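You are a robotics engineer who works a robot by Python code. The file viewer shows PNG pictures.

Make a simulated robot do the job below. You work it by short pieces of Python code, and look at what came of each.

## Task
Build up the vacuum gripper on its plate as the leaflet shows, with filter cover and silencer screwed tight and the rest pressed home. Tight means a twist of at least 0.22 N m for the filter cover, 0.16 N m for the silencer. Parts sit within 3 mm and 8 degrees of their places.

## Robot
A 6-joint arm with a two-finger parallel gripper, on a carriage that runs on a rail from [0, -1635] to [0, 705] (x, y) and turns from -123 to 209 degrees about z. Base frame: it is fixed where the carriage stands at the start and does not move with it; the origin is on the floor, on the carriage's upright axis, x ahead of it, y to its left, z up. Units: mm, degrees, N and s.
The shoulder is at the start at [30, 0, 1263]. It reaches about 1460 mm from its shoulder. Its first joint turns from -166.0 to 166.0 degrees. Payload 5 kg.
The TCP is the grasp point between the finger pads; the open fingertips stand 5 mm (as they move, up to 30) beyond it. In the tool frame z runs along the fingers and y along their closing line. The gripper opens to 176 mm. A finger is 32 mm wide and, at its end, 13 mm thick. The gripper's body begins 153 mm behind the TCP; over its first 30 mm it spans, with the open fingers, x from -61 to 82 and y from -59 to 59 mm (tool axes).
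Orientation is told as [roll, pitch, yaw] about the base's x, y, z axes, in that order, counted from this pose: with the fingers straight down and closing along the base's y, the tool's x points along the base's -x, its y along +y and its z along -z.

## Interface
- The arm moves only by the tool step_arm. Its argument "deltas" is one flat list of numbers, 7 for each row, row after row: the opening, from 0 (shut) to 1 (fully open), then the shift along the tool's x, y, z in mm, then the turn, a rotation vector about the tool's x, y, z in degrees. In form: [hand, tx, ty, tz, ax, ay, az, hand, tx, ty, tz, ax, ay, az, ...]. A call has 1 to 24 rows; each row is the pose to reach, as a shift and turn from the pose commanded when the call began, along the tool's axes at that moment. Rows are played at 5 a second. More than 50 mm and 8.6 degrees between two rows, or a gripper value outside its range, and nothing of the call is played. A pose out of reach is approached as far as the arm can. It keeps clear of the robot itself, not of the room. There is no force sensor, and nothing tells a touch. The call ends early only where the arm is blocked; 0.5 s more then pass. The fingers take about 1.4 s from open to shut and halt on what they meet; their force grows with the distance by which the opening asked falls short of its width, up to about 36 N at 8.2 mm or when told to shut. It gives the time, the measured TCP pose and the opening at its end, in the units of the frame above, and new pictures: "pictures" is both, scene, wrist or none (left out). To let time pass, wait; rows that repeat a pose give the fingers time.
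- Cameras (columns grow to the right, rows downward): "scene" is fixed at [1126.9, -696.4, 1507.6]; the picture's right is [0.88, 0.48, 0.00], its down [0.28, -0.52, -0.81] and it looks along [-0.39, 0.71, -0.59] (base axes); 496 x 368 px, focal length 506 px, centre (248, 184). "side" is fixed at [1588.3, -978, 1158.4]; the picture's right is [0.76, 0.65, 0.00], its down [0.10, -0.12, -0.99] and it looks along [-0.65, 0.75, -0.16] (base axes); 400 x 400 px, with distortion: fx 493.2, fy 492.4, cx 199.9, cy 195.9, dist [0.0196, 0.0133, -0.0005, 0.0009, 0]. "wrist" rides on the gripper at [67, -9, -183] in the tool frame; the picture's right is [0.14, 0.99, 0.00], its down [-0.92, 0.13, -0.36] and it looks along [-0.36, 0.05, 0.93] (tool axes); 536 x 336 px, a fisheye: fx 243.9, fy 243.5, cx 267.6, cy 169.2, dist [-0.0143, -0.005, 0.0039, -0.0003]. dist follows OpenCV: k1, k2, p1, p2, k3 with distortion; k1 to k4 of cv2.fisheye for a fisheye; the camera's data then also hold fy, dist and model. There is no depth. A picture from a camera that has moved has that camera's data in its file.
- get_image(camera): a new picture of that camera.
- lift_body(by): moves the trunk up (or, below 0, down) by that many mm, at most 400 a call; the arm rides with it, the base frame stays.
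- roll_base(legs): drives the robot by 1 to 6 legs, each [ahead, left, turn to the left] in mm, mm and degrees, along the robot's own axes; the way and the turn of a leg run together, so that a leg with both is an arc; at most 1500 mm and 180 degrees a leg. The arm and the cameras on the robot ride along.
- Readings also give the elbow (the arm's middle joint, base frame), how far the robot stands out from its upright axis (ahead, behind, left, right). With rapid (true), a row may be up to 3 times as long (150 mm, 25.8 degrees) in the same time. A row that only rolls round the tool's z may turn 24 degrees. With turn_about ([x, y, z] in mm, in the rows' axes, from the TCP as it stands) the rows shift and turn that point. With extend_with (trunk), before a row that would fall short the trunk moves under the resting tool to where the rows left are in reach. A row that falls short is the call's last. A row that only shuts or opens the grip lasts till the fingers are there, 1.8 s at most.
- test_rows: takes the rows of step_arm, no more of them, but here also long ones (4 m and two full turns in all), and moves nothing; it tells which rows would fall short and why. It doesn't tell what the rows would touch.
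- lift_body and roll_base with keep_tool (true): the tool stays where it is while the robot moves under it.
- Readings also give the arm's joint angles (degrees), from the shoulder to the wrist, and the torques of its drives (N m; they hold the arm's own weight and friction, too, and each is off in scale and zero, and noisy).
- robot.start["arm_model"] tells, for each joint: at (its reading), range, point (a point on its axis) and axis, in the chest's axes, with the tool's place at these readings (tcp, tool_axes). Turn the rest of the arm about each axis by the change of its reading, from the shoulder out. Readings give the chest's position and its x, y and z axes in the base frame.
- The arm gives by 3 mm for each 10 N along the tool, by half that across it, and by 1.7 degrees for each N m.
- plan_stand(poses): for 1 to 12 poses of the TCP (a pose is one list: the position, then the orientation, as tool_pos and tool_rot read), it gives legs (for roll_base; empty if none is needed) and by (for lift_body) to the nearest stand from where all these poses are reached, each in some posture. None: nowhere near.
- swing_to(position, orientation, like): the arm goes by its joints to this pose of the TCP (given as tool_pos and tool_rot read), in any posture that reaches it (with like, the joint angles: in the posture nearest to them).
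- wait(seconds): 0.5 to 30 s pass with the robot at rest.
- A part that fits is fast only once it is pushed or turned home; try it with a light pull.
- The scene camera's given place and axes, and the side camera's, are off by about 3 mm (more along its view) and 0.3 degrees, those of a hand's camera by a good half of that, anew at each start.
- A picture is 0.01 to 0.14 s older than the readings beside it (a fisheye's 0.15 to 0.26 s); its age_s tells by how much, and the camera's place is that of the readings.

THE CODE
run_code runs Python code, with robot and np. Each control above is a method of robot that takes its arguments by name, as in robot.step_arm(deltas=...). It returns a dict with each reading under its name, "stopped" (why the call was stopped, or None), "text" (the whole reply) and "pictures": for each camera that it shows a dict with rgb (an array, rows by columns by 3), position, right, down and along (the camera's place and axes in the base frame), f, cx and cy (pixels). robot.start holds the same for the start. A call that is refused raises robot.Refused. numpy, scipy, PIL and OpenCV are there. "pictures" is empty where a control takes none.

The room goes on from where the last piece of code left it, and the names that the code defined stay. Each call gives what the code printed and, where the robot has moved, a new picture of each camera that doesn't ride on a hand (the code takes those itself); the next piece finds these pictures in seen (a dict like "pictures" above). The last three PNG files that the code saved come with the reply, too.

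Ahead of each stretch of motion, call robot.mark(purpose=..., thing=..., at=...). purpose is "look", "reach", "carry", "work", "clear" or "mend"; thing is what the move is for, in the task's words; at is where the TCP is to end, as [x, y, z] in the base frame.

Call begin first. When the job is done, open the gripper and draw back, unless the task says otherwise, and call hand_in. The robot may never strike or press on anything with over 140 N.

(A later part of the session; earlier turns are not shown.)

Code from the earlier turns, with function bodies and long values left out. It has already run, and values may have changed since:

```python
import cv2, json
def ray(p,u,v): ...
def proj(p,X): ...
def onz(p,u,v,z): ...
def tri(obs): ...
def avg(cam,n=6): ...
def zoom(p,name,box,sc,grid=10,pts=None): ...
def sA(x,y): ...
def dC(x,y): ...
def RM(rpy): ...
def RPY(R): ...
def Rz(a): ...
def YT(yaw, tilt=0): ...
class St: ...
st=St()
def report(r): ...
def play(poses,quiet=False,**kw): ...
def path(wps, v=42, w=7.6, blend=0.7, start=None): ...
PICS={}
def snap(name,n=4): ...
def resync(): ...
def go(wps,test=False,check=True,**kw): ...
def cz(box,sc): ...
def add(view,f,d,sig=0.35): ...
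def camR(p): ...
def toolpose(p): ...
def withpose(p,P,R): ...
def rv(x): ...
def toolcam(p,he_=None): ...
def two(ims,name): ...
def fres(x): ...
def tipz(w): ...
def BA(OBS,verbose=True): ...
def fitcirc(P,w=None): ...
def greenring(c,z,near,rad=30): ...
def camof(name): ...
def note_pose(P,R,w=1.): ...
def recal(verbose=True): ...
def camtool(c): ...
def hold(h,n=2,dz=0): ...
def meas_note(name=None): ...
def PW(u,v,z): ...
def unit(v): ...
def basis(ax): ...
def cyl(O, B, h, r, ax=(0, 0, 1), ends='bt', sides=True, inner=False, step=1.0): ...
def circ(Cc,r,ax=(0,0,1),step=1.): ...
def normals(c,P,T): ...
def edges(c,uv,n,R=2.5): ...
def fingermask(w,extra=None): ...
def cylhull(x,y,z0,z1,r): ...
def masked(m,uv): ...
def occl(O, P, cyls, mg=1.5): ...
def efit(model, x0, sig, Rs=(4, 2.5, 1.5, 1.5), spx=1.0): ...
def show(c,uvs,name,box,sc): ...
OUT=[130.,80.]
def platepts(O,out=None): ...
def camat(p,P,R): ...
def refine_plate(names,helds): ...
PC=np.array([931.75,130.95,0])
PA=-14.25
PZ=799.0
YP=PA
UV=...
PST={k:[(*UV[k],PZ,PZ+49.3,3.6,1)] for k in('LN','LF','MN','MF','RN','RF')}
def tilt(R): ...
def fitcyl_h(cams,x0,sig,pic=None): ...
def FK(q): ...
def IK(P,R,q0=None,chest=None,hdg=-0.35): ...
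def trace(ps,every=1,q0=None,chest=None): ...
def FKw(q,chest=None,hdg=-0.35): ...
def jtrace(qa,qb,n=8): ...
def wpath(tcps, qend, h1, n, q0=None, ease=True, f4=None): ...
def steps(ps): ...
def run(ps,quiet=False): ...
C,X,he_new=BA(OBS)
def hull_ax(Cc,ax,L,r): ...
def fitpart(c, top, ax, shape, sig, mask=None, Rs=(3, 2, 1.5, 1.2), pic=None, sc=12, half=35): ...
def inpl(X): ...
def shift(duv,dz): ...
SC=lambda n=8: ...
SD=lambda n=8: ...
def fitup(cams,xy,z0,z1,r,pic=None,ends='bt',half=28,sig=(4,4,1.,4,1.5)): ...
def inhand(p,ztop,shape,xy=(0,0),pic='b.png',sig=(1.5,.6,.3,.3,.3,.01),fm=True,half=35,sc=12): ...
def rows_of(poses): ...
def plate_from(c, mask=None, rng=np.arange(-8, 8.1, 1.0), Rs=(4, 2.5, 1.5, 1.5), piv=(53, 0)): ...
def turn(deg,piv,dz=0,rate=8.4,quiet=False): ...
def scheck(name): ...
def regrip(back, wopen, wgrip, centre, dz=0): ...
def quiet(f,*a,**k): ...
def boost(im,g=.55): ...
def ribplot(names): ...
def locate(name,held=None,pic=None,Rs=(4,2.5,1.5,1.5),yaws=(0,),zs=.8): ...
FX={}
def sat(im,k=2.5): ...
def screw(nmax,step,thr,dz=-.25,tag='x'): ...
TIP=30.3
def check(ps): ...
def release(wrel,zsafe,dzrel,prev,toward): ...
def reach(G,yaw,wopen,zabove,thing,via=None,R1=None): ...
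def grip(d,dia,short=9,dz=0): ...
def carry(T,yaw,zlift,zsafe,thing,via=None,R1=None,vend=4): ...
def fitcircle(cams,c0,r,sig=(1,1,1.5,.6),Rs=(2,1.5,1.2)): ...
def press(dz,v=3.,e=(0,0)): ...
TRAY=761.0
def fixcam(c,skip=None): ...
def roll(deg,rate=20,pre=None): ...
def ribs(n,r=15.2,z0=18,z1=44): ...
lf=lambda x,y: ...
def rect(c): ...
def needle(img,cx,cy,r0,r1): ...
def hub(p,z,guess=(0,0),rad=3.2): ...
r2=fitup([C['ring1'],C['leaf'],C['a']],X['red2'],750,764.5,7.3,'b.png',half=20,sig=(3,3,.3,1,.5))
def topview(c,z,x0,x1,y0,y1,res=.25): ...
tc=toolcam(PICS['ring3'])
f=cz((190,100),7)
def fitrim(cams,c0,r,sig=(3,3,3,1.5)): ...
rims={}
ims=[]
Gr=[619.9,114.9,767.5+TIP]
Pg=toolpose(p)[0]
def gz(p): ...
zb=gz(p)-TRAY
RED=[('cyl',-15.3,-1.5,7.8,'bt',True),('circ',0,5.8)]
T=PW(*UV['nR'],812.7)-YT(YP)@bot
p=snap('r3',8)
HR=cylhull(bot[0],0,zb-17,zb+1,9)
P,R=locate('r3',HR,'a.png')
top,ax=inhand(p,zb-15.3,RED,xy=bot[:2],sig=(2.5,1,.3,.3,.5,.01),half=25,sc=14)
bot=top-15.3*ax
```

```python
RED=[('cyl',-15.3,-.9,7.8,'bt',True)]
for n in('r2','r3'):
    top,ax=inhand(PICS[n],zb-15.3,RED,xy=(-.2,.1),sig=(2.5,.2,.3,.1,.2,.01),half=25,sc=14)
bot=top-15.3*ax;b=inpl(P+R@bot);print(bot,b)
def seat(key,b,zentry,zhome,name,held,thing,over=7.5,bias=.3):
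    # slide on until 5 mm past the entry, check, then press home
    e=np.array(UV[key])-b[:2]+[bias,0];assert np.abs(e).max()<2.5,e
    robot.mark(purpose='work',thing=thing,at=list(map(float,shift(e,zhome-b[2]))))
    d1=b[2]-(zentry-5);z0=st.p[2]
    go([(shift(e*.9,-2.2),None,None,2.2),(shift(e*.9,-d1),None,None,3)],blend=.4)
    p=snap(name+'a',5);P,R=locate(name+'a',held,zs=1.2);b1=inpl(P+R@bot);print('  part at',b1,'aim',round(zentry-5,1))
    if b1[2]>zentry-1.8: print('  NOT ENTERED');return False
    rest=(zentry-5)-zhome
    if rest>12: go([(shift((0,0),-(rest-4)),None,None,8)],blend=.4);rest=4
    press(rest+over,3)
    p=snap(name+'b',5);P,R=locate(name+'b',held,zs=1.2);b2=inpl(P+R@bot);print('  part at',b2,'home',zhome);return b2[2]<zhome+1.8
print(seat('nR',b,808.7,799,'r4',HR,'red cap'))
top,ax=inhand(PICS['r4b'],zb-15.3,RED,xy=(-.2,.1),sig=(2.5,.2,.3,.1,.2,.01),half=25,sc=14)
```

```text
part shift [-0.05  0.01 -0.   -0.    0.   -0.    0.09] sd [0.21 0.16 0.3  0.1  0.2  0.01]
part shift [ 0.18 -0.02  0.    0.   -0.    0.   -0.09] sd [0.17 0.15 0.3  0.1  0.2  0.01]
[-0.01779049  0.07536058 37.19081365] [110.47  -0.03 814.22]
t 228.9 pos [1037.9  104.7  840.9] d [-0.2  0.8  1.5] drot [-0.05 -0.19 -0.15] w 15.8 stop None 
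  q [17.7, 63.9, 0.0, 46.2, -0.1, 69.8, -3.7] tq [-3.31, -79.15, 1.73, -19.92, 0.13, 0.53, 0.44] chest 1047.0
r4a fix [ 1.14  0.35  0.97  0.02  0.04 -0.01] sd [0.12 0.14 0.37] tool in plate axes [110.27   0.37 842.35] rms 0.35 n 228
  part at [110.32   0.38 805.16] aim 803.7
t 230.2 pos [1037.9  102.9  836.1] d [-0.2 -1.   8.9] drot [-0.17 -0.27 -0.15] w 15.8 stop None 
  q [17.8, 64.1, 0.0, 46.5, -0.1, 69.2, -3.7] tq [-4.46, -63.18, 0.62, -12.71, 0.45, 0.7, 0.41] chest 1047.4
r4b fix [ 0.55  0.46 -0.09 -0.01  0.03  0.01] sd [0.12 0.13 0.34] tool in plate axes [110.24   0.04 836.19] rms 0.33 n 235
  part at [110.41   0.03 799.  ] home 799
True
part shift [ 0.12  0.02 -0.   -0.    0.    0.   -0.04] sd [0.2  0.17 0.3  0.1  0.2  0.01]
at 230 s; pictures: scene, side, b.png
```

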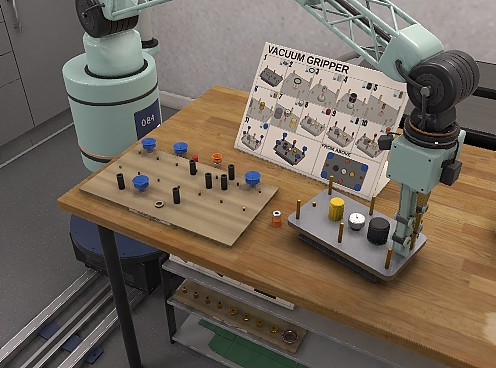

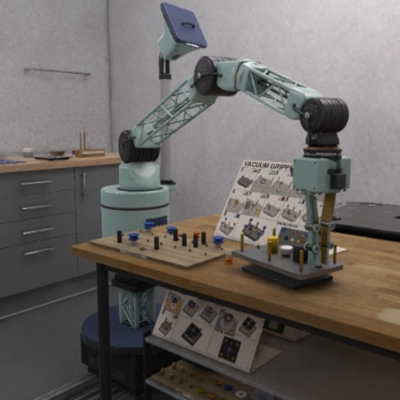

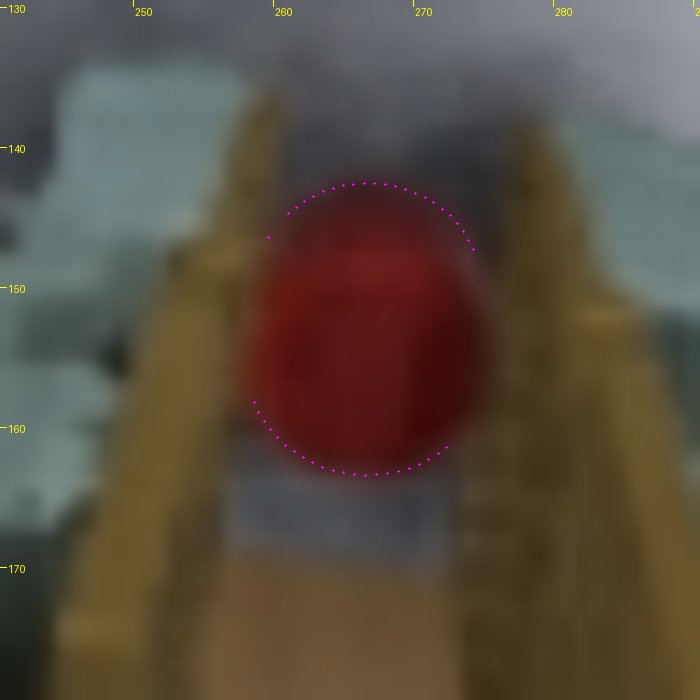

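```python
PST['nR']=[(*UV['nR'],PZ,PZ+14.5,7.8,1)]
Gr=np.array([445.3,249.5,797+TIP])
release(26,897,7.5,'red cap',Gr)
p=snap('r5',4);locate('r5');note_pose(*p['loc'],2);recal()
robot.mark(purpose='reach',thing='red cap',at=[445,249,787])
go([((700,170,895),YT(-50),23/176),(Gr+[18,-4,40],YT(-90),22.5/176),(Gr+[0,0,14],YT(-90),None,20),(Gr,YT(-90),None,7)],blend=.6)
p=snap('r6',6);meas_note('r6');recal()
c=camof('r6');Pg=toolpose(p)[0];print(Pg)
x=fitup([c],r2[:2],750.6,764.6,7.7,None,sig=(3,3,.1,.1,.2))
xb=fitrim([c],[395.2,248.3,782],20,(3,3,.2,.3))
pts=np.concatenate([proj(c,cyl(c['position'],[*x[:2],750.6],14,7.7)[0]),proj(c,circ(xb[:3],xb[3])[0]),proj(c,np.array([[a,230.5,761] for a in range(400,500,3)]))])
show(c,pts,'a.png',(190,90,350,210),8);
```

```text
t 232.3 pos [1029.7  105.1  898.7] d [-0.6 -0.7  1.7] drot [-0.17 -0.27 -0.15] w 25.7 stop None 
  q [17.8, 60.6, 0.0, 46.7, -0.1, 72.5, -3.8] tq [-2.06, -78.46, 1.5, -19.78, -0.43, 0.28, 0.31] chest 1048.6
r5 fix [ 1.05  0.52  0.45  0.    0.01 -0.  ] sd [0.23 0.25 0.4 ] tool in plate axes [101.77   0.43 898.72] rms 0.3 n 228
recal [-0.01  0.05  0.48 -0.04 -0.05 -0.01]
t 236.8 pos [445.3 248.5 826.5] d [-0.  -1.  -0.8] drot [ 0.4 -0.1  0.4] w 22.9 stop None 
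  q [24.1, 25.8, 0.0, 143.5, 1.4, 10.8, 63.8] tq [-1.81, -34.56, 2.78, -5.61, -0.52, 0.02, 0.42] chest 1048.6
recal [-0.2  -0.5  -0.05  0.04 -0.01  0.06]
[444.85943198 248.02465467 826.75192165]
[444.76 243.57 750.6  764.6    7.82] [0.26 0.27 0.1  0.1  0.14]
[394.99 250.24 782.    20.11] [0.24 0.23 0.2  0.14]
at 237 s; pictures: scene, side, a.png
```

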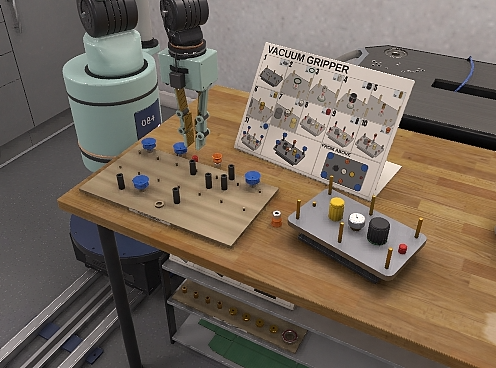

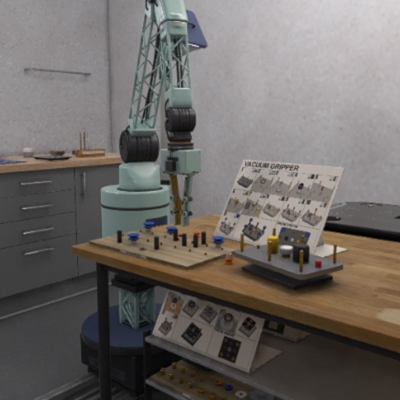

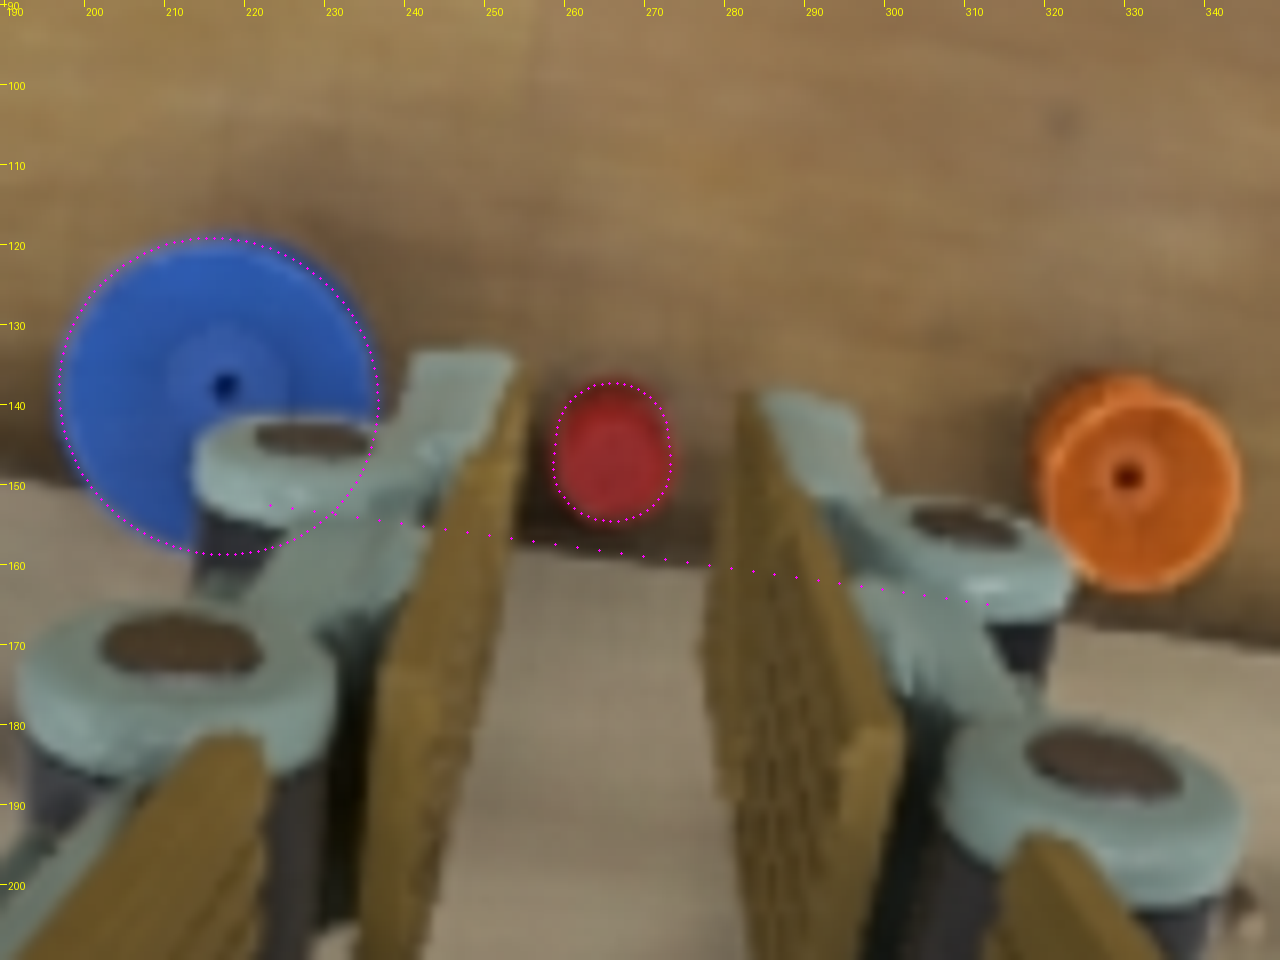

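```python
TABLE=750.4
G=st.p+[0.1,1.2,0];G[2]=757.8+TIP
go([(G+[0,0,12],None,None,14),(G,None,None,6)],blend=.5)
p=snap('r7',6);top,ax=inhand(p,gz(p)-TABLE-15.3,RED,xy=(-5.7,0),sig=(2.5,2.5,.3,.1,.2,.01),half=25,sc=14);print(top)
grip([0,top[1] if abs(top[1])>.7 else 0],15.5,9)
p=snap('r8',6);zb=gz(p)-TABLE;print(zb)
top,ax=inhand(p,zb-15.3,RED,xy=(top[0],.1),sig=(2.5,.2,.3,.1,.2,.01),half=25,sc=14);bot=top-15.3*ax;print(bot)
```

```text
t 238.0 pos [445.9 249.8 791.5] d [ 0.7 -0.4  3.4] drot [0.26 0.01 0.34] w 23.6 stop None 
  q [23.8, 30.0, 0.0, 144.3, 2.1, 5.8, 63.4] tq [-1.83, -32.47, 0.26, -2.28, -0.09, 0.17, -0.08] chest 1048.8
part shift [ 0.78  1.14  0.   -0.    0.01  0.   -0.08] sd [0.23 0.22 0.3  0.1  0.2  0.01]
[-4.91899103  1.13911517 24.0748327 ]
t 239.5 pos [447.2 249.1 792.4] d [ 0.9 -1.1  4.3] drot [-0.04  0.21  0.24] w 14.8 stop None 
  q [23.6, 30.0, 0.0, 144.2, -0.7, 5.9, 66.4] tq [-0.6, -32.23, -0.06, -3.56, 0.23, -0.02, -0.36] chest 1048.7
39.508667969149656
part shift [-0.8   0.01 -0.01 -0.    0.    0.    0.15] sd [0.32 0.18 0.3  0.1  0.2  0.01]
[-5.72249844  0.11172105 39.49958706]
at 239 s; pictures: scene, side, b.png
```

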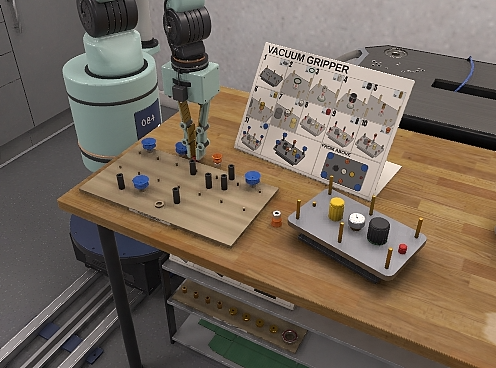

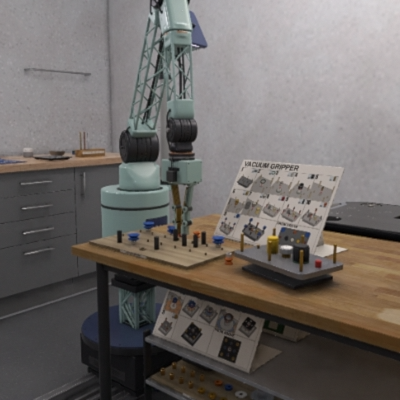

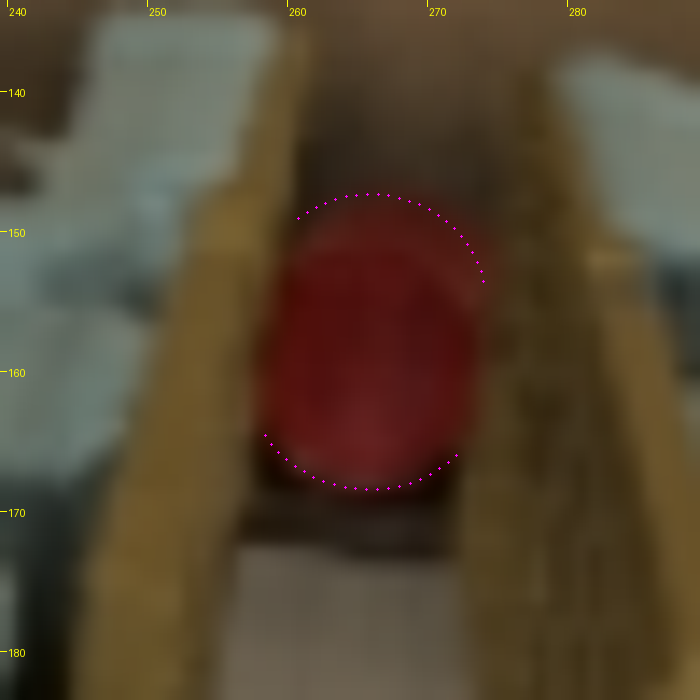

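```python
robot.mark(purpose='mend',thing='red cap',at=[446,253,788])
R=st.R.copy();p0=st.p.copy();p1=p0+[-.8,3.6,0]
play([(p0+[0,0,3],R,15/176),(p0+[0,0,4.5],R,21/176),(p0+[-.4,1.5,4.8],R,22.5/176),(p1+[0,0,4],R,22.5/176),(p1+[0,0,1],R,22.5/176),(p1,R,22.5/176)])
p=snap('r9',6);top,ax=inhand(p,gz(p)-TABLE-15.3,RED,xy=(-9,0),sig=(2.5,2.5,.3,.1,.2,.01),half=35,sc=12);print(top,toolpose(p)[0])
```

```text
t 241.2 pos [444.8 254.1 787.5] d [-0.7  0.3 -0.6] drot [ 0.06 -0.19  0.34] w 22.9 stop None 
  q [23.4, 30.3, 0.0, 144.8, 2.1, 4.8, 63.9] tq [-1.07, -39.05, 2.36, -3.79, -0.39, 0.22, 0.37] chest 1048.6
part shift [-0.7   2.31 -0.01 -0.    0.   -0.    0.  ] sd [0.25 0.2  0.3  0.1  0.2  0.01]
[-9.69839937  2.30906752 22.04419402] [445.08995622 254.34834777 787.40169981]
at 241 s; pictures: scene, side, b.png
```

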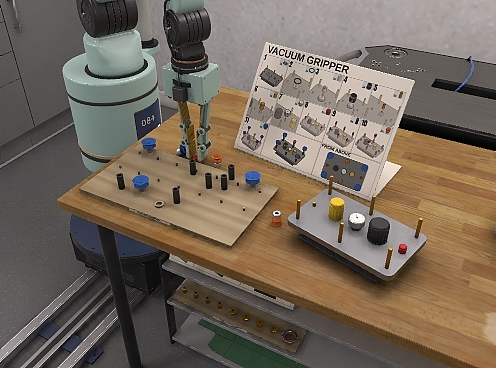

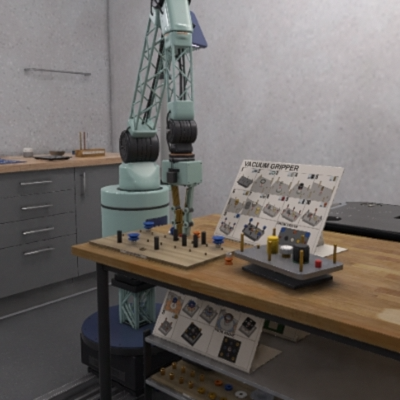

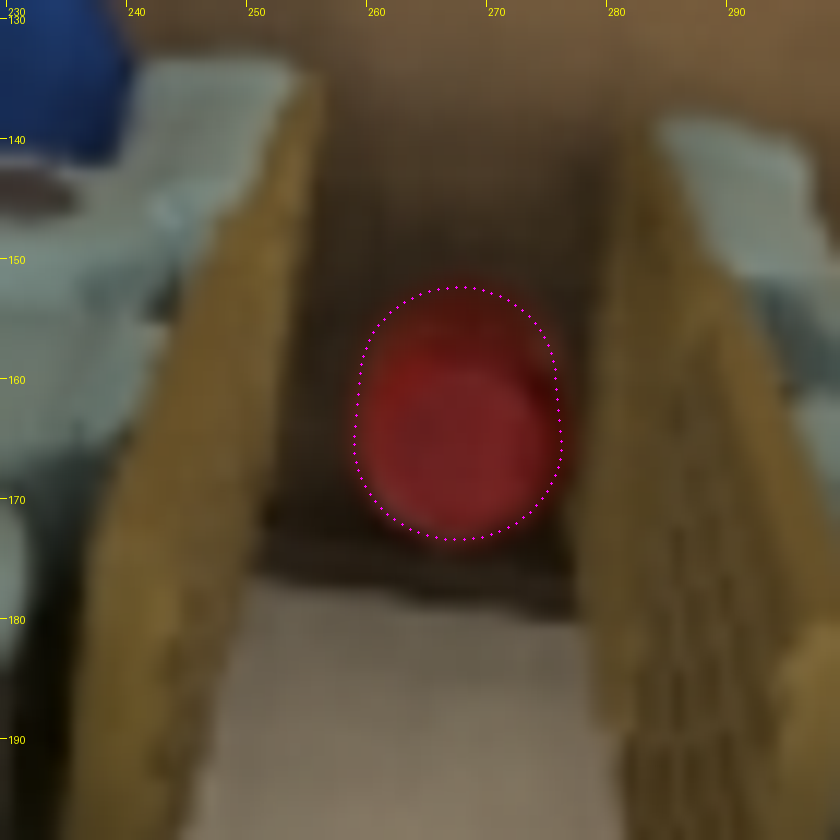

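```python
robot.mark(purpose='reach',thing='red cap',at=[447,254,788])
grip([0,2.0],15.5,9)
p=snap('r10',6);zb=gz(p)-TABLE;print(zb)
top,ax=inhand(p,zb-15.3,RED,xy=(-9.7,.1),sig=(2.5,.2,.3,.1,.2,.01),pic=None);bot=top-15.3*ax;print(bot)
T=PW(*UV['nL'],812.7)-YT(YP)@bot
R_=st.R.copy();p_=st.p.copy()
robot.mark(purpose='carry',thing='red cap',at=list(map(float,T)))
wp=[(p_+[0,0,30],None,None,14),(p_+[0,0,62],None,None,26),((530,215,895),YT(-70),None),(np.r_[T[:2],900]-[18,-4,0],YT(YP),None),(np.r_[T[:2],884],YT(YP),None,24),(T+[0,0,7],None,None,16),(T,None,None,4)]
ps=path(wp,blend=.6);check(ps);play(ps)
p=snap('r11',8);HR=cylhull(bot[0],0,zb-17,zb+1,9)
P,R=locate('r11',HR,'a.png');top,ax=inhand(p,zb-15.3,RED,xy=bot[:2],sig=(2.5,.2,.3,.1,.2,.01),half=25,sc=14);bot=top-15.3*ax;b=inpl(P+R@bot);print(bot,b)
```

```text
t 242.7 pos [447.2 255.  788.4] d [-0.3  1.2  0.3] drot [ 0.06 -0.19 -0.36] w 15.7 stop None 
  q [23.2, 30.3, 0.0, 144.6, 2.0, 5.0, 64.6] tq [-1.33, -37.26, 0.27, -2.98, -0.41, 0.19, 0.39] chest 1048.6
37.56519852268343
part shift [-0.72  0.01 -0.01 -0.    0.   -0.    0.25] sd [0.23 0.17 0.3  0.1  0.2  0.01]
[-10.41423651   0.10776058  37.55445941]
t 246.9 pos [814.5 160.2 849.1] d [-0.3 -0.3 -1.2] drot [-0.12 -0.07  0.05] w 15.7 stop None 
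  q [18.9, 42.8, 0.0, 93.9, -0.1, 43.2, -4.9] tq [-2.27, -62.22, 0.45, -15.67, -0.45, 0.19, 0.27] chest 1048.6
r11 fix [ 0.47  0.27  0.24  0.   -0.    0.01] sd [0.35 0.39 0.75] tool in plate axes [-120.94   -0.65  849.5 ] rms 0.37 n 41
part shift [ 0.35 -0.04  0.01  0.   -0.   -0.   -0.24] sd [0.18 0.16 0.3  0.1  0.2  0.01]
[-10.06476402   0.06482623  37.57604755] [-110.8    -0.68  811.94]
at 247 s; pictures: scene, side, a.png, b.png
```

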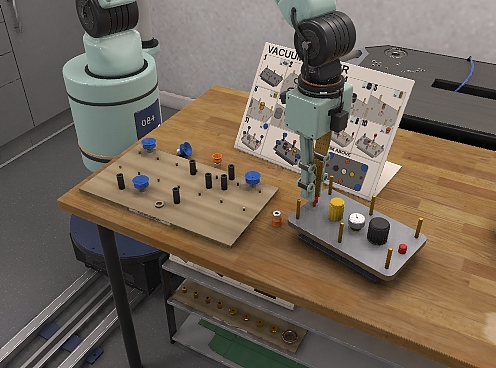

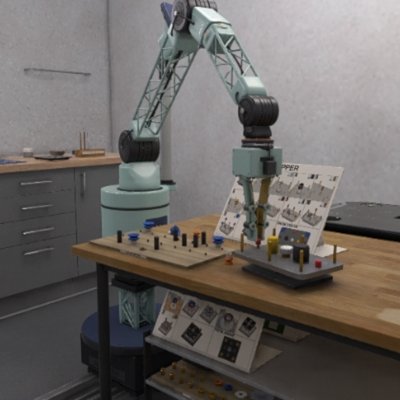

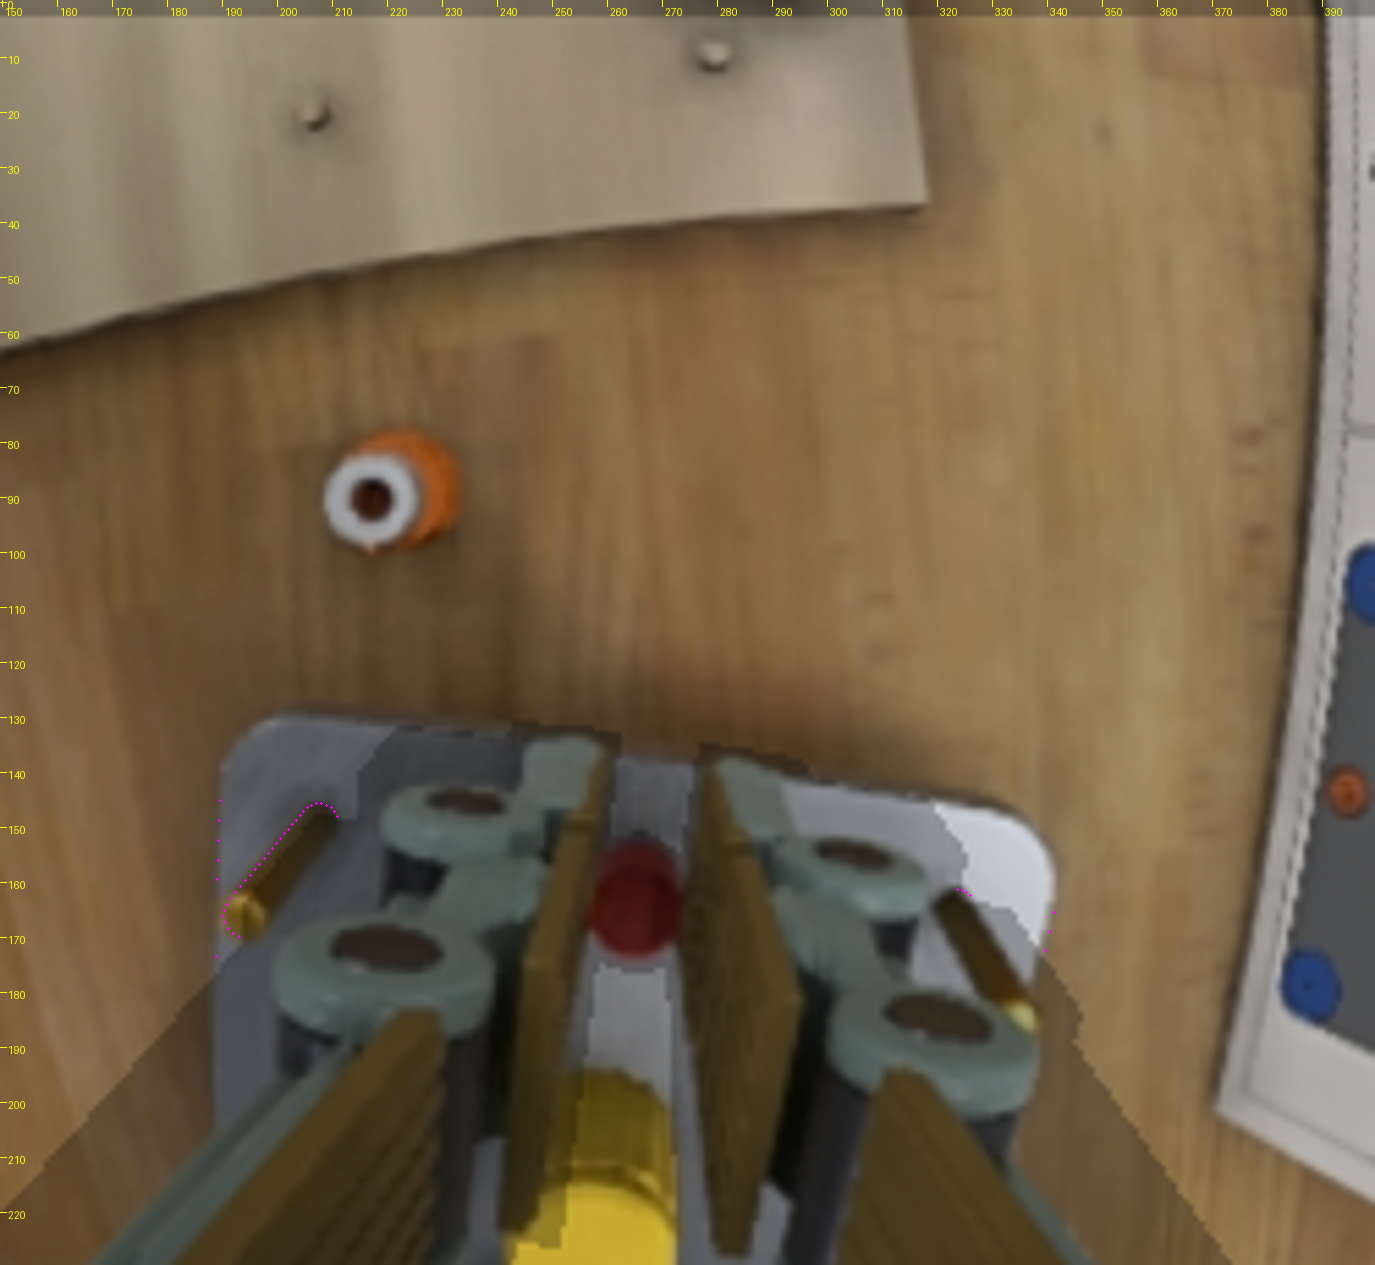

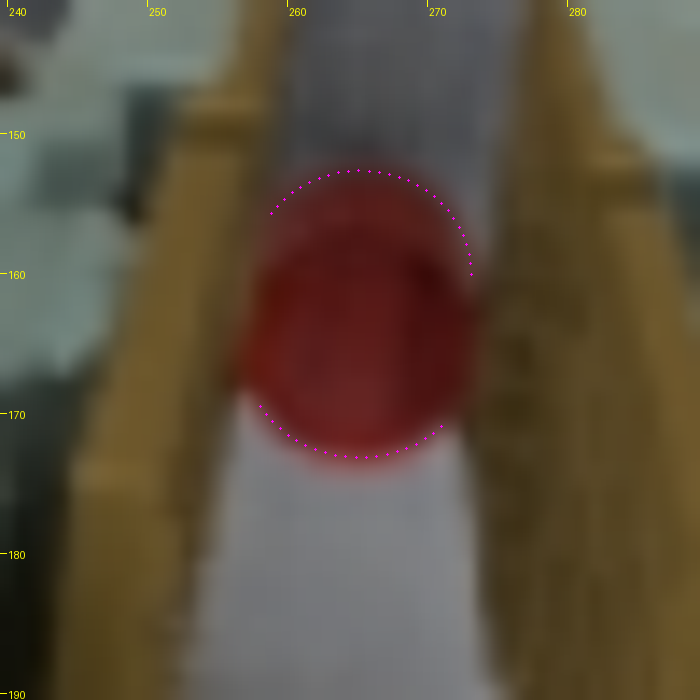

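```python
FX['tip']=(SC(10),SD(10))
two([zoom(FX['tip'][0],None,(165,132,205,167),18,5),zoom(FX['tip'][1],None,(160,218,190,245),23,5)],'c.png')
def fingermask(w,extra=None):
    tc=toolcam(PICS['a']);m=np.zeros((336,536),np.uint8);t=tipz(w)
    def hull(pts): cv2.fillConvexPoly(m,cv2.convexHull(np.round(proj(tc,np.array(pts,float))).astype(np.int32)),1)
    for sy in(1,-1):
        for xs,ys,zs in ((17,(w/2-.5,w/2+15.5),(t-42,t+1)),(16.5,(w/2-.5,w/2+22),(t-88,t-40))):
            hull([(a*xs,sy*y,z) for a in(1,-1) for y in ys for z in zs])
        for zc in(t-40,t-90): hull([(a*17,sy*(w/2+20+12*np.cos(q)),zc+12*np.sin(q)) for a in(1,-1) for q in np.arange(12)*np.pi/6])
        hull([(a*17,sy*y,z) for a in(1,-1) for y,z in((w/2+6,t-90),(w/2+25,t-90),(14,-150),(40,-150))])
    if extra is not None: hull(extra)
    m=cv2.dilate(m,np.ones((3,3),np.uint8))
    vv,uu=np.mgrid[:336,:536]
    m[vv>292-((uu-320)/320.)**2*70]=1;m[np.hypot(uu-267.6,vv-169.2)>258]=1;m[:3]=1
    return m
CR=15.
def platepts(O,out=None):
    cy={k:[(*PW(u,v,0)[:2],z0,z1,r) for u,v,z0,z1,r,f in L] for k,L in PST.items()};Ps=[];Ts=[];lab=[]
    for k,L in PST.items():
        for j,(u,v,z0,z1,r,f) in enumerate(L):
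            if not f: continue
            P,T=cyl(O,PW(u,v,z0),z1-z0,r,ends='bt' if f==1 else 't',sides=(f==1))
            o=occl(O,P,[c for kk,LL in cy.items() for jj,c in enumerate(LL) if (kk!=k or jj>j)],1.5)
            Ps.append(P[~o]);Ts.append(T[~o]);lab+=[k]*int((~o).sum())
    a,b=OUT;allc=[c for LL in cy.values() for c in LL];Ol=Rz(-PA)@(O-PC)
    for nm,sg,lng in(('v-',-1,1),('v+',1,1),('u-',-1,0),('u+',1,0)):
        t=np.arange(-(a if lng else b)+18,(a if lng else b)-18,2.5)
        P=np.array([PW(x,sg*b,PZ) if lng else PW(sg*a,x,PZ) for x in t]);T=np.tile(Rz(PA)@([1,0,0] if lng else [0,1,0]),(len(t),1))
        if ((Ol[1]*sg>b-3) if lng else (Ol[0]*sg>a-3)) and O[2]>1300: continue
        o=occl(O,P,allc,3);Ps.append(P[~o]);Ts.append(T[~o]);lab+=[nm]*int((~o).sum())
    return np.concatenate(Ps),np.concatenate(Ts),np.array(lab)
PST['sb']=[(*UV['sb'],PZ,PZ+42,15.0,0)]
P,R=locate('r11',HR,'a.png');b=inpl(P+R@bot);print(b)
```

```text
r11 fix [ 0.3   0.63  0.77  0.   -0.01  0.03] sd [0.2  0.23 0.57] tool in plate axes [-121.19   -0.34  850.04] rms 0.28 n 111
[-111.05   -0.36  812.48]
at 247 s; pictures: c.png, a.png
```

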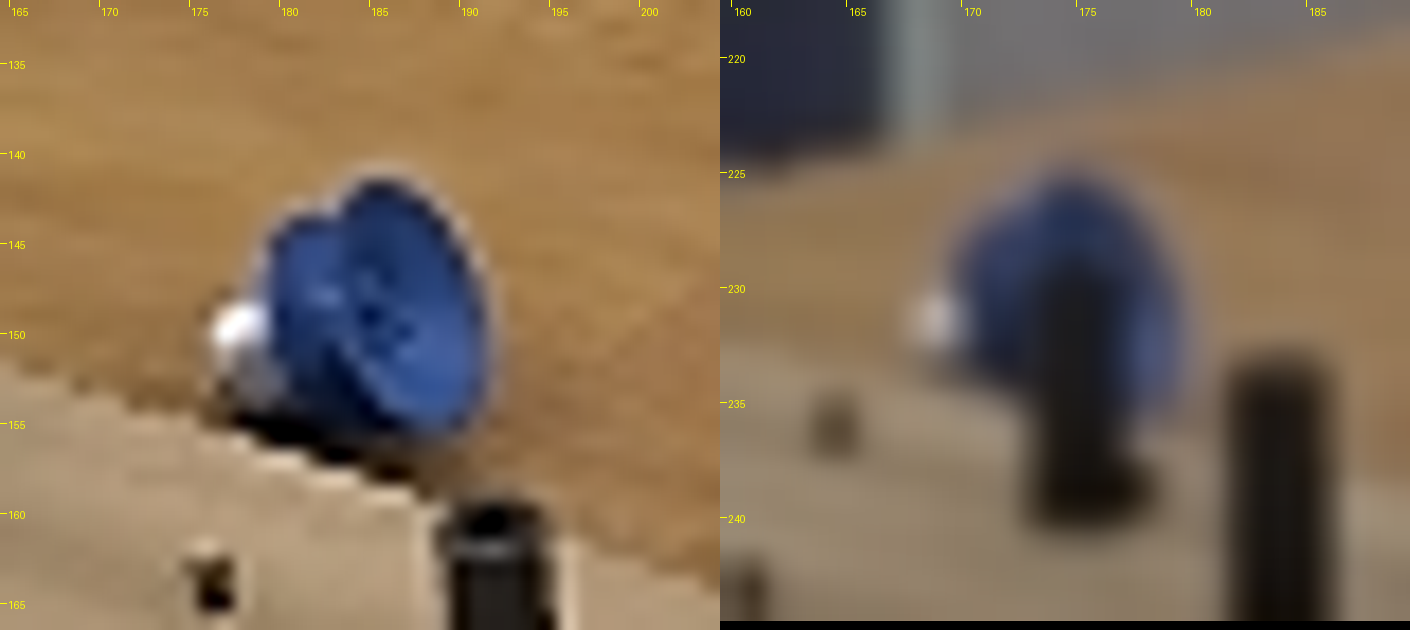

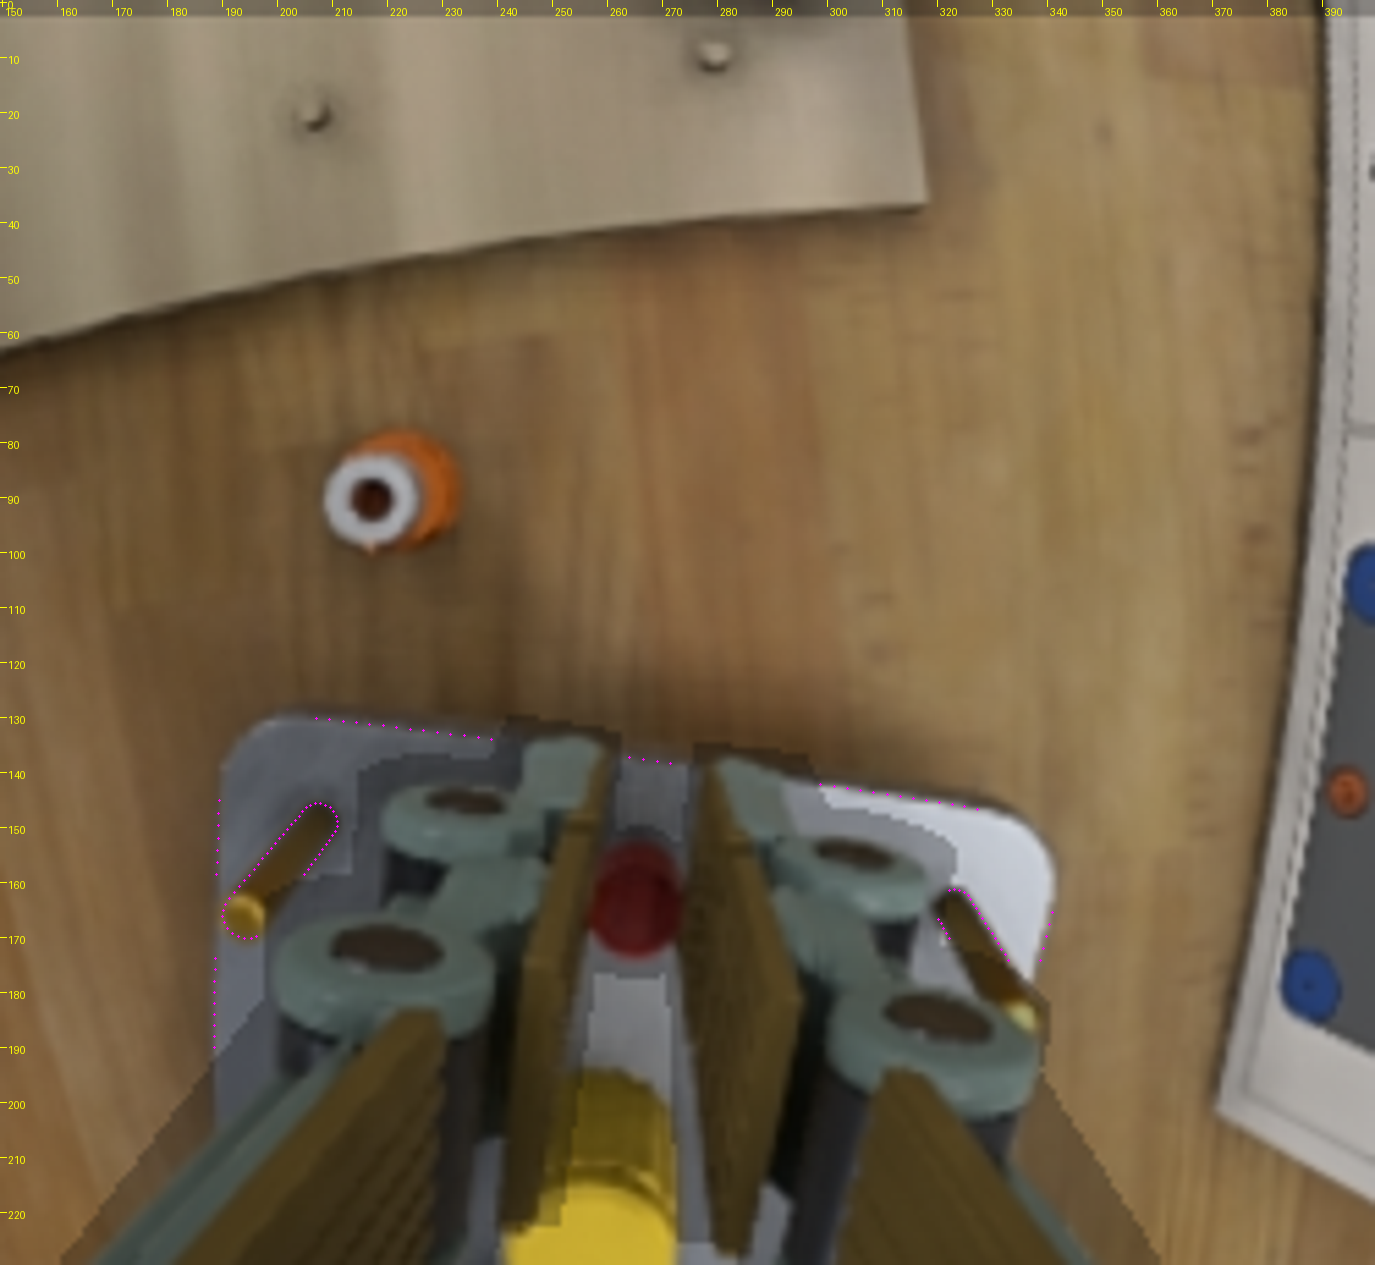

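```python
print(seat('nL',b,808.7,799,'r12',HR,'red cap',bias=.1))
top,ax=inhand(PICS['r12b'],zb-15.3,RED,xy=bot[:2],sig=(2.5,.2,.3,.1,.2,.01),half=25,sc=14)
```

```text
t 248.2 pos [814.8 159.9 841.4] d [-0.9 -0.7 -0.1] drot [-0.12 -0.07  0.05] w 15.7 stop None 
  q [18.9, 43.4, 0.0, 94.0, -0.1, 42.5, -4.9] tq [-2.41, -61.94, 1.06, -15.6, -0.42, 0.12, 0.48] chest 1048.6
r12a fix [ 0.02  0.64  0.24  0.01 -0.01  0.03] sd [0.18 0.19 0.51] tool in plate axes [-120.21   -0.13  841.28] rms 0.28 n 124
  part at [-110.06   -0.13  803.72] aim 803.7
t 249.5 pos [815.1 161.4 838.3] d [-0.6  0.8  9. ] drot [-0.27 -0.24  0.05] w 15.7 stop None 
  q [18.8, 43.6, 0.0, 94.1, -0.3, 42.1, -4.7] tq [-2.42, -44.62, 0.77, -11.53, 0.09, -1.49, 0.55] chest 1048.1
r12b fix [ 0.01 -0.28 -0.71  0.04 -0.02 -0.01] sd [0.19 0.19 0.53] tool in plate axes [-120.65    0.16  837.62] rms 0.32 n 124
  part at [-110.39    0.08  800.1 ] home 799
True
part shift [ 0.18  0.01  0.   -0.   -0.    0.   -0.11] sd [0.22 0.17 0.3  0.1  0.2  0.01]
at 250 s; pictures: scene, side, b.png
```

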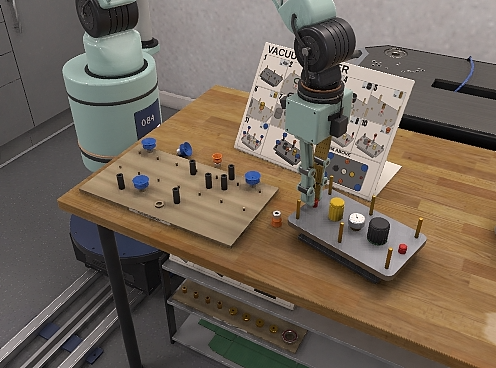

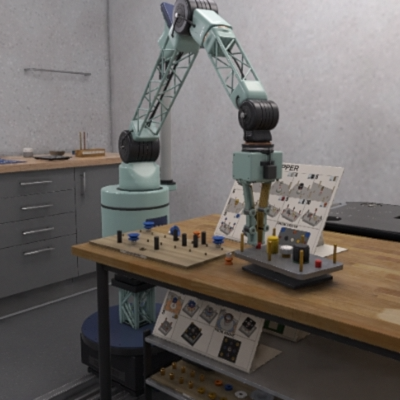

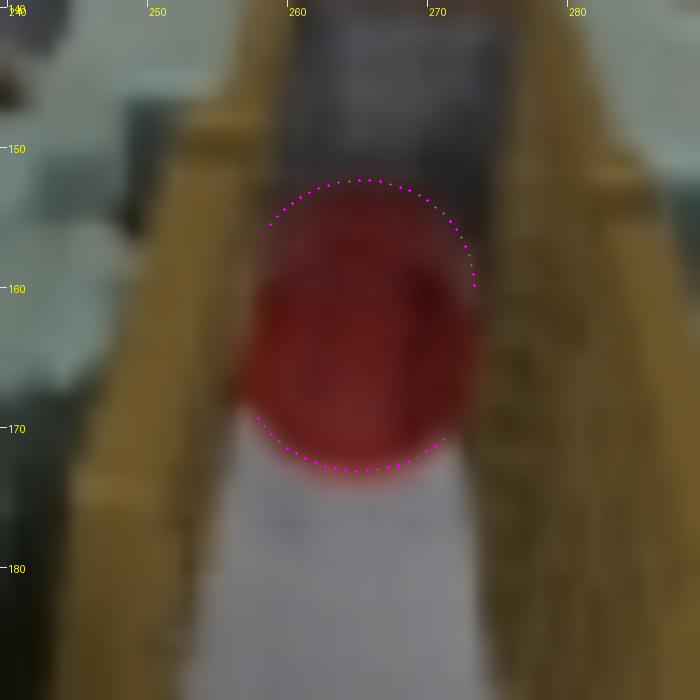

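```python
TABLE=749.6
PST['nL']=[(*UV['nL'],PZ,PZ+14.5,7.8,1)]
SP={}
for k,cs in dict(sp1=('ring1','f1','scene'),sp2=('ring1','ring2','f1','a'),sp3=('ring1','a','scene'),sp4=('ring1','a','scene'),sp5=('ring1','a','scene'),sp6=('a','scene')).items():
    print(k,end=' ');SP[k]=fitup([C[n] for n in cs],X[k],760.3,800,7.7,sig=(3,3,.3,1,.3))
# corner radius of the plate
def corner(su,sv,r,t): return np.array([PW(su*(130-r+r*np.cos(a)),sv*(80-r+r*np.sin(a)),PZ) for a in t])
tt=np.radians(np.arange(5,90,8.));items=[(PICS[n]['cam'],su,sv) for n,su,sv in(('n3',-1,-1),('n3',-1,1),('r11',-1,-1),('r11',-1,1),('c5',1,1),('c5',1,-1))]
x,sd,D=efit(lambda x,ref:[(c,corner(su,sv,x[0],tt),unit(corner(su,sv,15,tt+.01)-corner(su,sv,15,tt)),1) for c,su,sv in items],[15],[5]);CR=x[0];print('corner',x,sd)
_pp=platepts
def platepts(O,out=None):
    P,T,lab=_pp(O)
    if O[2]>1300: return P,T,lab
    allc=[(*PW(u,v,0)[:2],z0,z1,r) for L in PST.values() for u,v,z0,z1,r,f in L]
    for su in(1,-1):
        for sv in(1,-1):
            Q=corner(su,sv,CR,tt);TT=unit(corner(su,sv,CR,tt+.01)-Q);o=occl(O,Q,allc,3);P=np.concatenate([P,Q[~o]]);T=np.concatenate([T,TT[~o]]);lab=np.r_[lab,['c']*int((~o).sum())]
    return P,T,lab
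SPC=[('cyl',-40,0,7.7,'bt',True),('circ',0,4.4)]
def get_spacer(k,yaw,prev,wrel,dzrel,via=None):
    G=[SP[k][0],SP[k][1]+.8,783+TIP]
    release(wrel,897,dzrel,prev,G)
    p=snap(k+'_0',4);locate(k+'_0');note_pose(*p['loc'],2);recal(False)
    reach(G,yaw,28,858,'spacer',via=via)
    p=snap(k+'_1',6);meas_note(k+'_1');recal(False)
    top,ax=inhand(p,gz(p)-TRAY-40,SPC,sig=(2.5,2.5,.3,.2,.2,.01),half=25,sc=14);return top
top=get_spacer('sp3',19,'red cap',26,8)
```

```text
sp1 [360.77  41.46 760.63 799.08   7.59] [0.11 0.18 0.27 0.34 0.08]
sp2 [514.8   59.61 760.77 798.63   7.54] [0.1  0.11 0.26 0.37 0.07]
sp3 [549.98 147.49 760.45 798.75   7.37] [0.16 0.2  0.27 0.53 0.12]
sp4 [586.89 160.33 760.52 798.43   7.31] [0.17 0.21 0.27 0.5  0.12]
sp5 [581.02 206.34 760.52 798.53   7.32] [0.16 0.23 0.27 0.45 0.12]
sp6 [482.49 178.47 760.42 798.51   7.47] [0.39 0.46 0.29 0.73 0.17]
corner [16.84583112] [0.58006594]
t 251.5 pos [809.1 159.5 897.6] d [ 1.4 -0.8  0.6] drot [ 0.14 -0.24 -0.15] w 25.4 stop None 
  q [19.2, 39.7, 0.0, 93.4, 0.3, 46.6, -5.6] tq [-1.76, -59.55, 0.78, -16.57, -0.24, 0.03, 0.49] chest 1047.1
sp3_0 fix [ 0.29  0.7  -1.23  0.02  0.09  0.12] sd [0.24 0.26 0.49] tool in plate axes [-125.85   -2.27  896.34] rms 0.24 n 243
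t 254.4 pos [549.9 147.9 812.1] d [-0.1 -0.4 -1.2] drot [-0.06  0.19 -0.1 ] w 27.4 stop None 
  q [28.4, 32.6, 0.0, 127.0, -0.3, 20.5, -47.4] tq [-0.32, -44.38, 1.86, -9.42, -0.48, 0.28, 0.47] chest 1047.1
part shift [ 0.01 -1.66 -0.01  0.02  0.    0.    0.07] sd [0.16 0.09 0.3  0.17 0.18 0.01]
at 254 s; pictures: scene, side, b.png
```

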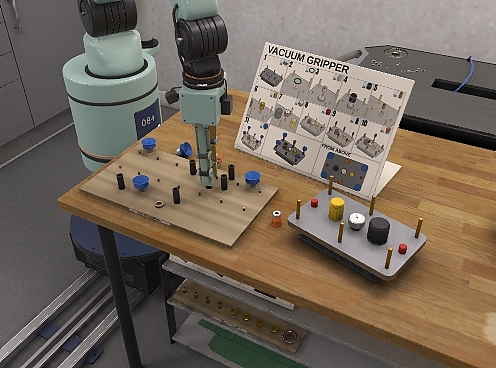

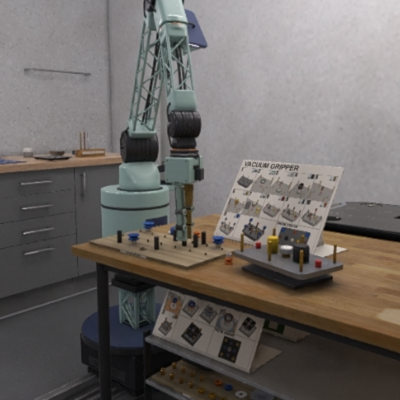

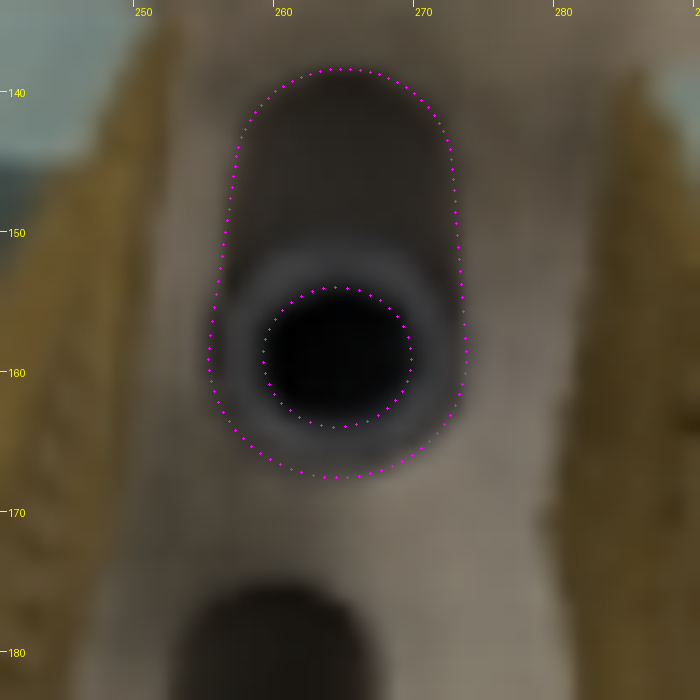

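```python
def bring_spacer(k,top,key,yawp=None,pic='a.png'):
    global zb,bot,HSP
    yawp=YP if yawp is None else yawp
    grip(top[:2] if np.abs(top[:2]).max()>.7 else [0,0],15.5,9)
    p=snap(k+'_2',6);zb=gz(p)-TRAY
    top,ax=inhand(p,zb-40,SPC,xy=(0,.1),sig=(2.5,.3,.3,.15,.4,.01),pic=None);bot=top-40*ax;print(zb,bot)
    T=PW(*UV[key],852.5)-YT(yawp)@bot;d=unit(np.r_[T[:2]-st.p[:2],0])
    carry(T,yawp,868,922,'spacer',via=[(np.r_[st.p[:2],918]+d*110,None,None)])
    p=snap(k+'_3',8);HSP=cylhull(bot[0],0,zb-41,zb+.5,8.5)
    P,R=locate(k+'_3',HSP,pic);top,ax=inhand(p,zb-40,SPC,xy=bot[:2],sig=(2.5,.3,.3,.15,.4,.01),half=25,sc=14);bot=top-40*ax;b=inpl(P+R@bot)
    print('bottom',bot.round(2),'at',b,'target',UV[key],'tilt',(R@ax).round(4));return b
b=bring_spacer('sp3',top,'RF')
```

```text
t 255.7 pos [550.4 147.  812.7] d [-0.   0.3 -0.4] drot [-0.02  0.09 -0.09] w 15.5 stop None 
  q [28.6, 32.7, 0.0, 126.9, -0.2, 20.5, -47.7] tq [-2.67, -46.38, 2.07, -8.8, -0.36, 0.34, 0.42] chest 1047.1
part shift [-0.81 -0.   -0.01  0.01  0.01 -0.    0.04] sd [0.17 0.14 0.3  0.14 0.29 0.01]
52.1210814662021 [-0.7979028   0.09322317 52.11064862]
t 259.9 pos [1053.6  161.   904.3] d [ 1.  -1.3 -0.3] drot [-0.1   0.02  0.05] w 15.5 stop None 
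  q [14.5, 61.6, 0.0, 43.5, -0.1, 75.0, -0.6] tq [-3.12, -78.62, 1.23, -20.37, -0.35, 0.23, 0.48] chest 1047.1
sp3_3 fix [-0.15  0.77  0.43  0.    0.06  0.03] sd [0.26 0.26 0.43] tool in plate axes [109.57  60.85 905.2 ] rms 0.28 n 321
part shift [ 0.12  0.06  0.    0.01 -0.14  0.   -0.08] sd [0.17 0.14 0.3  0.14 0.3  0.01]
bottom [-0.77  0.15 52.12] at [110.19  60.84 853.07] target (110.2, 60.2) tilt [0.0011 0.003  1.    ]
at 260 s; pictures: scene, side, a.png, b.png
```

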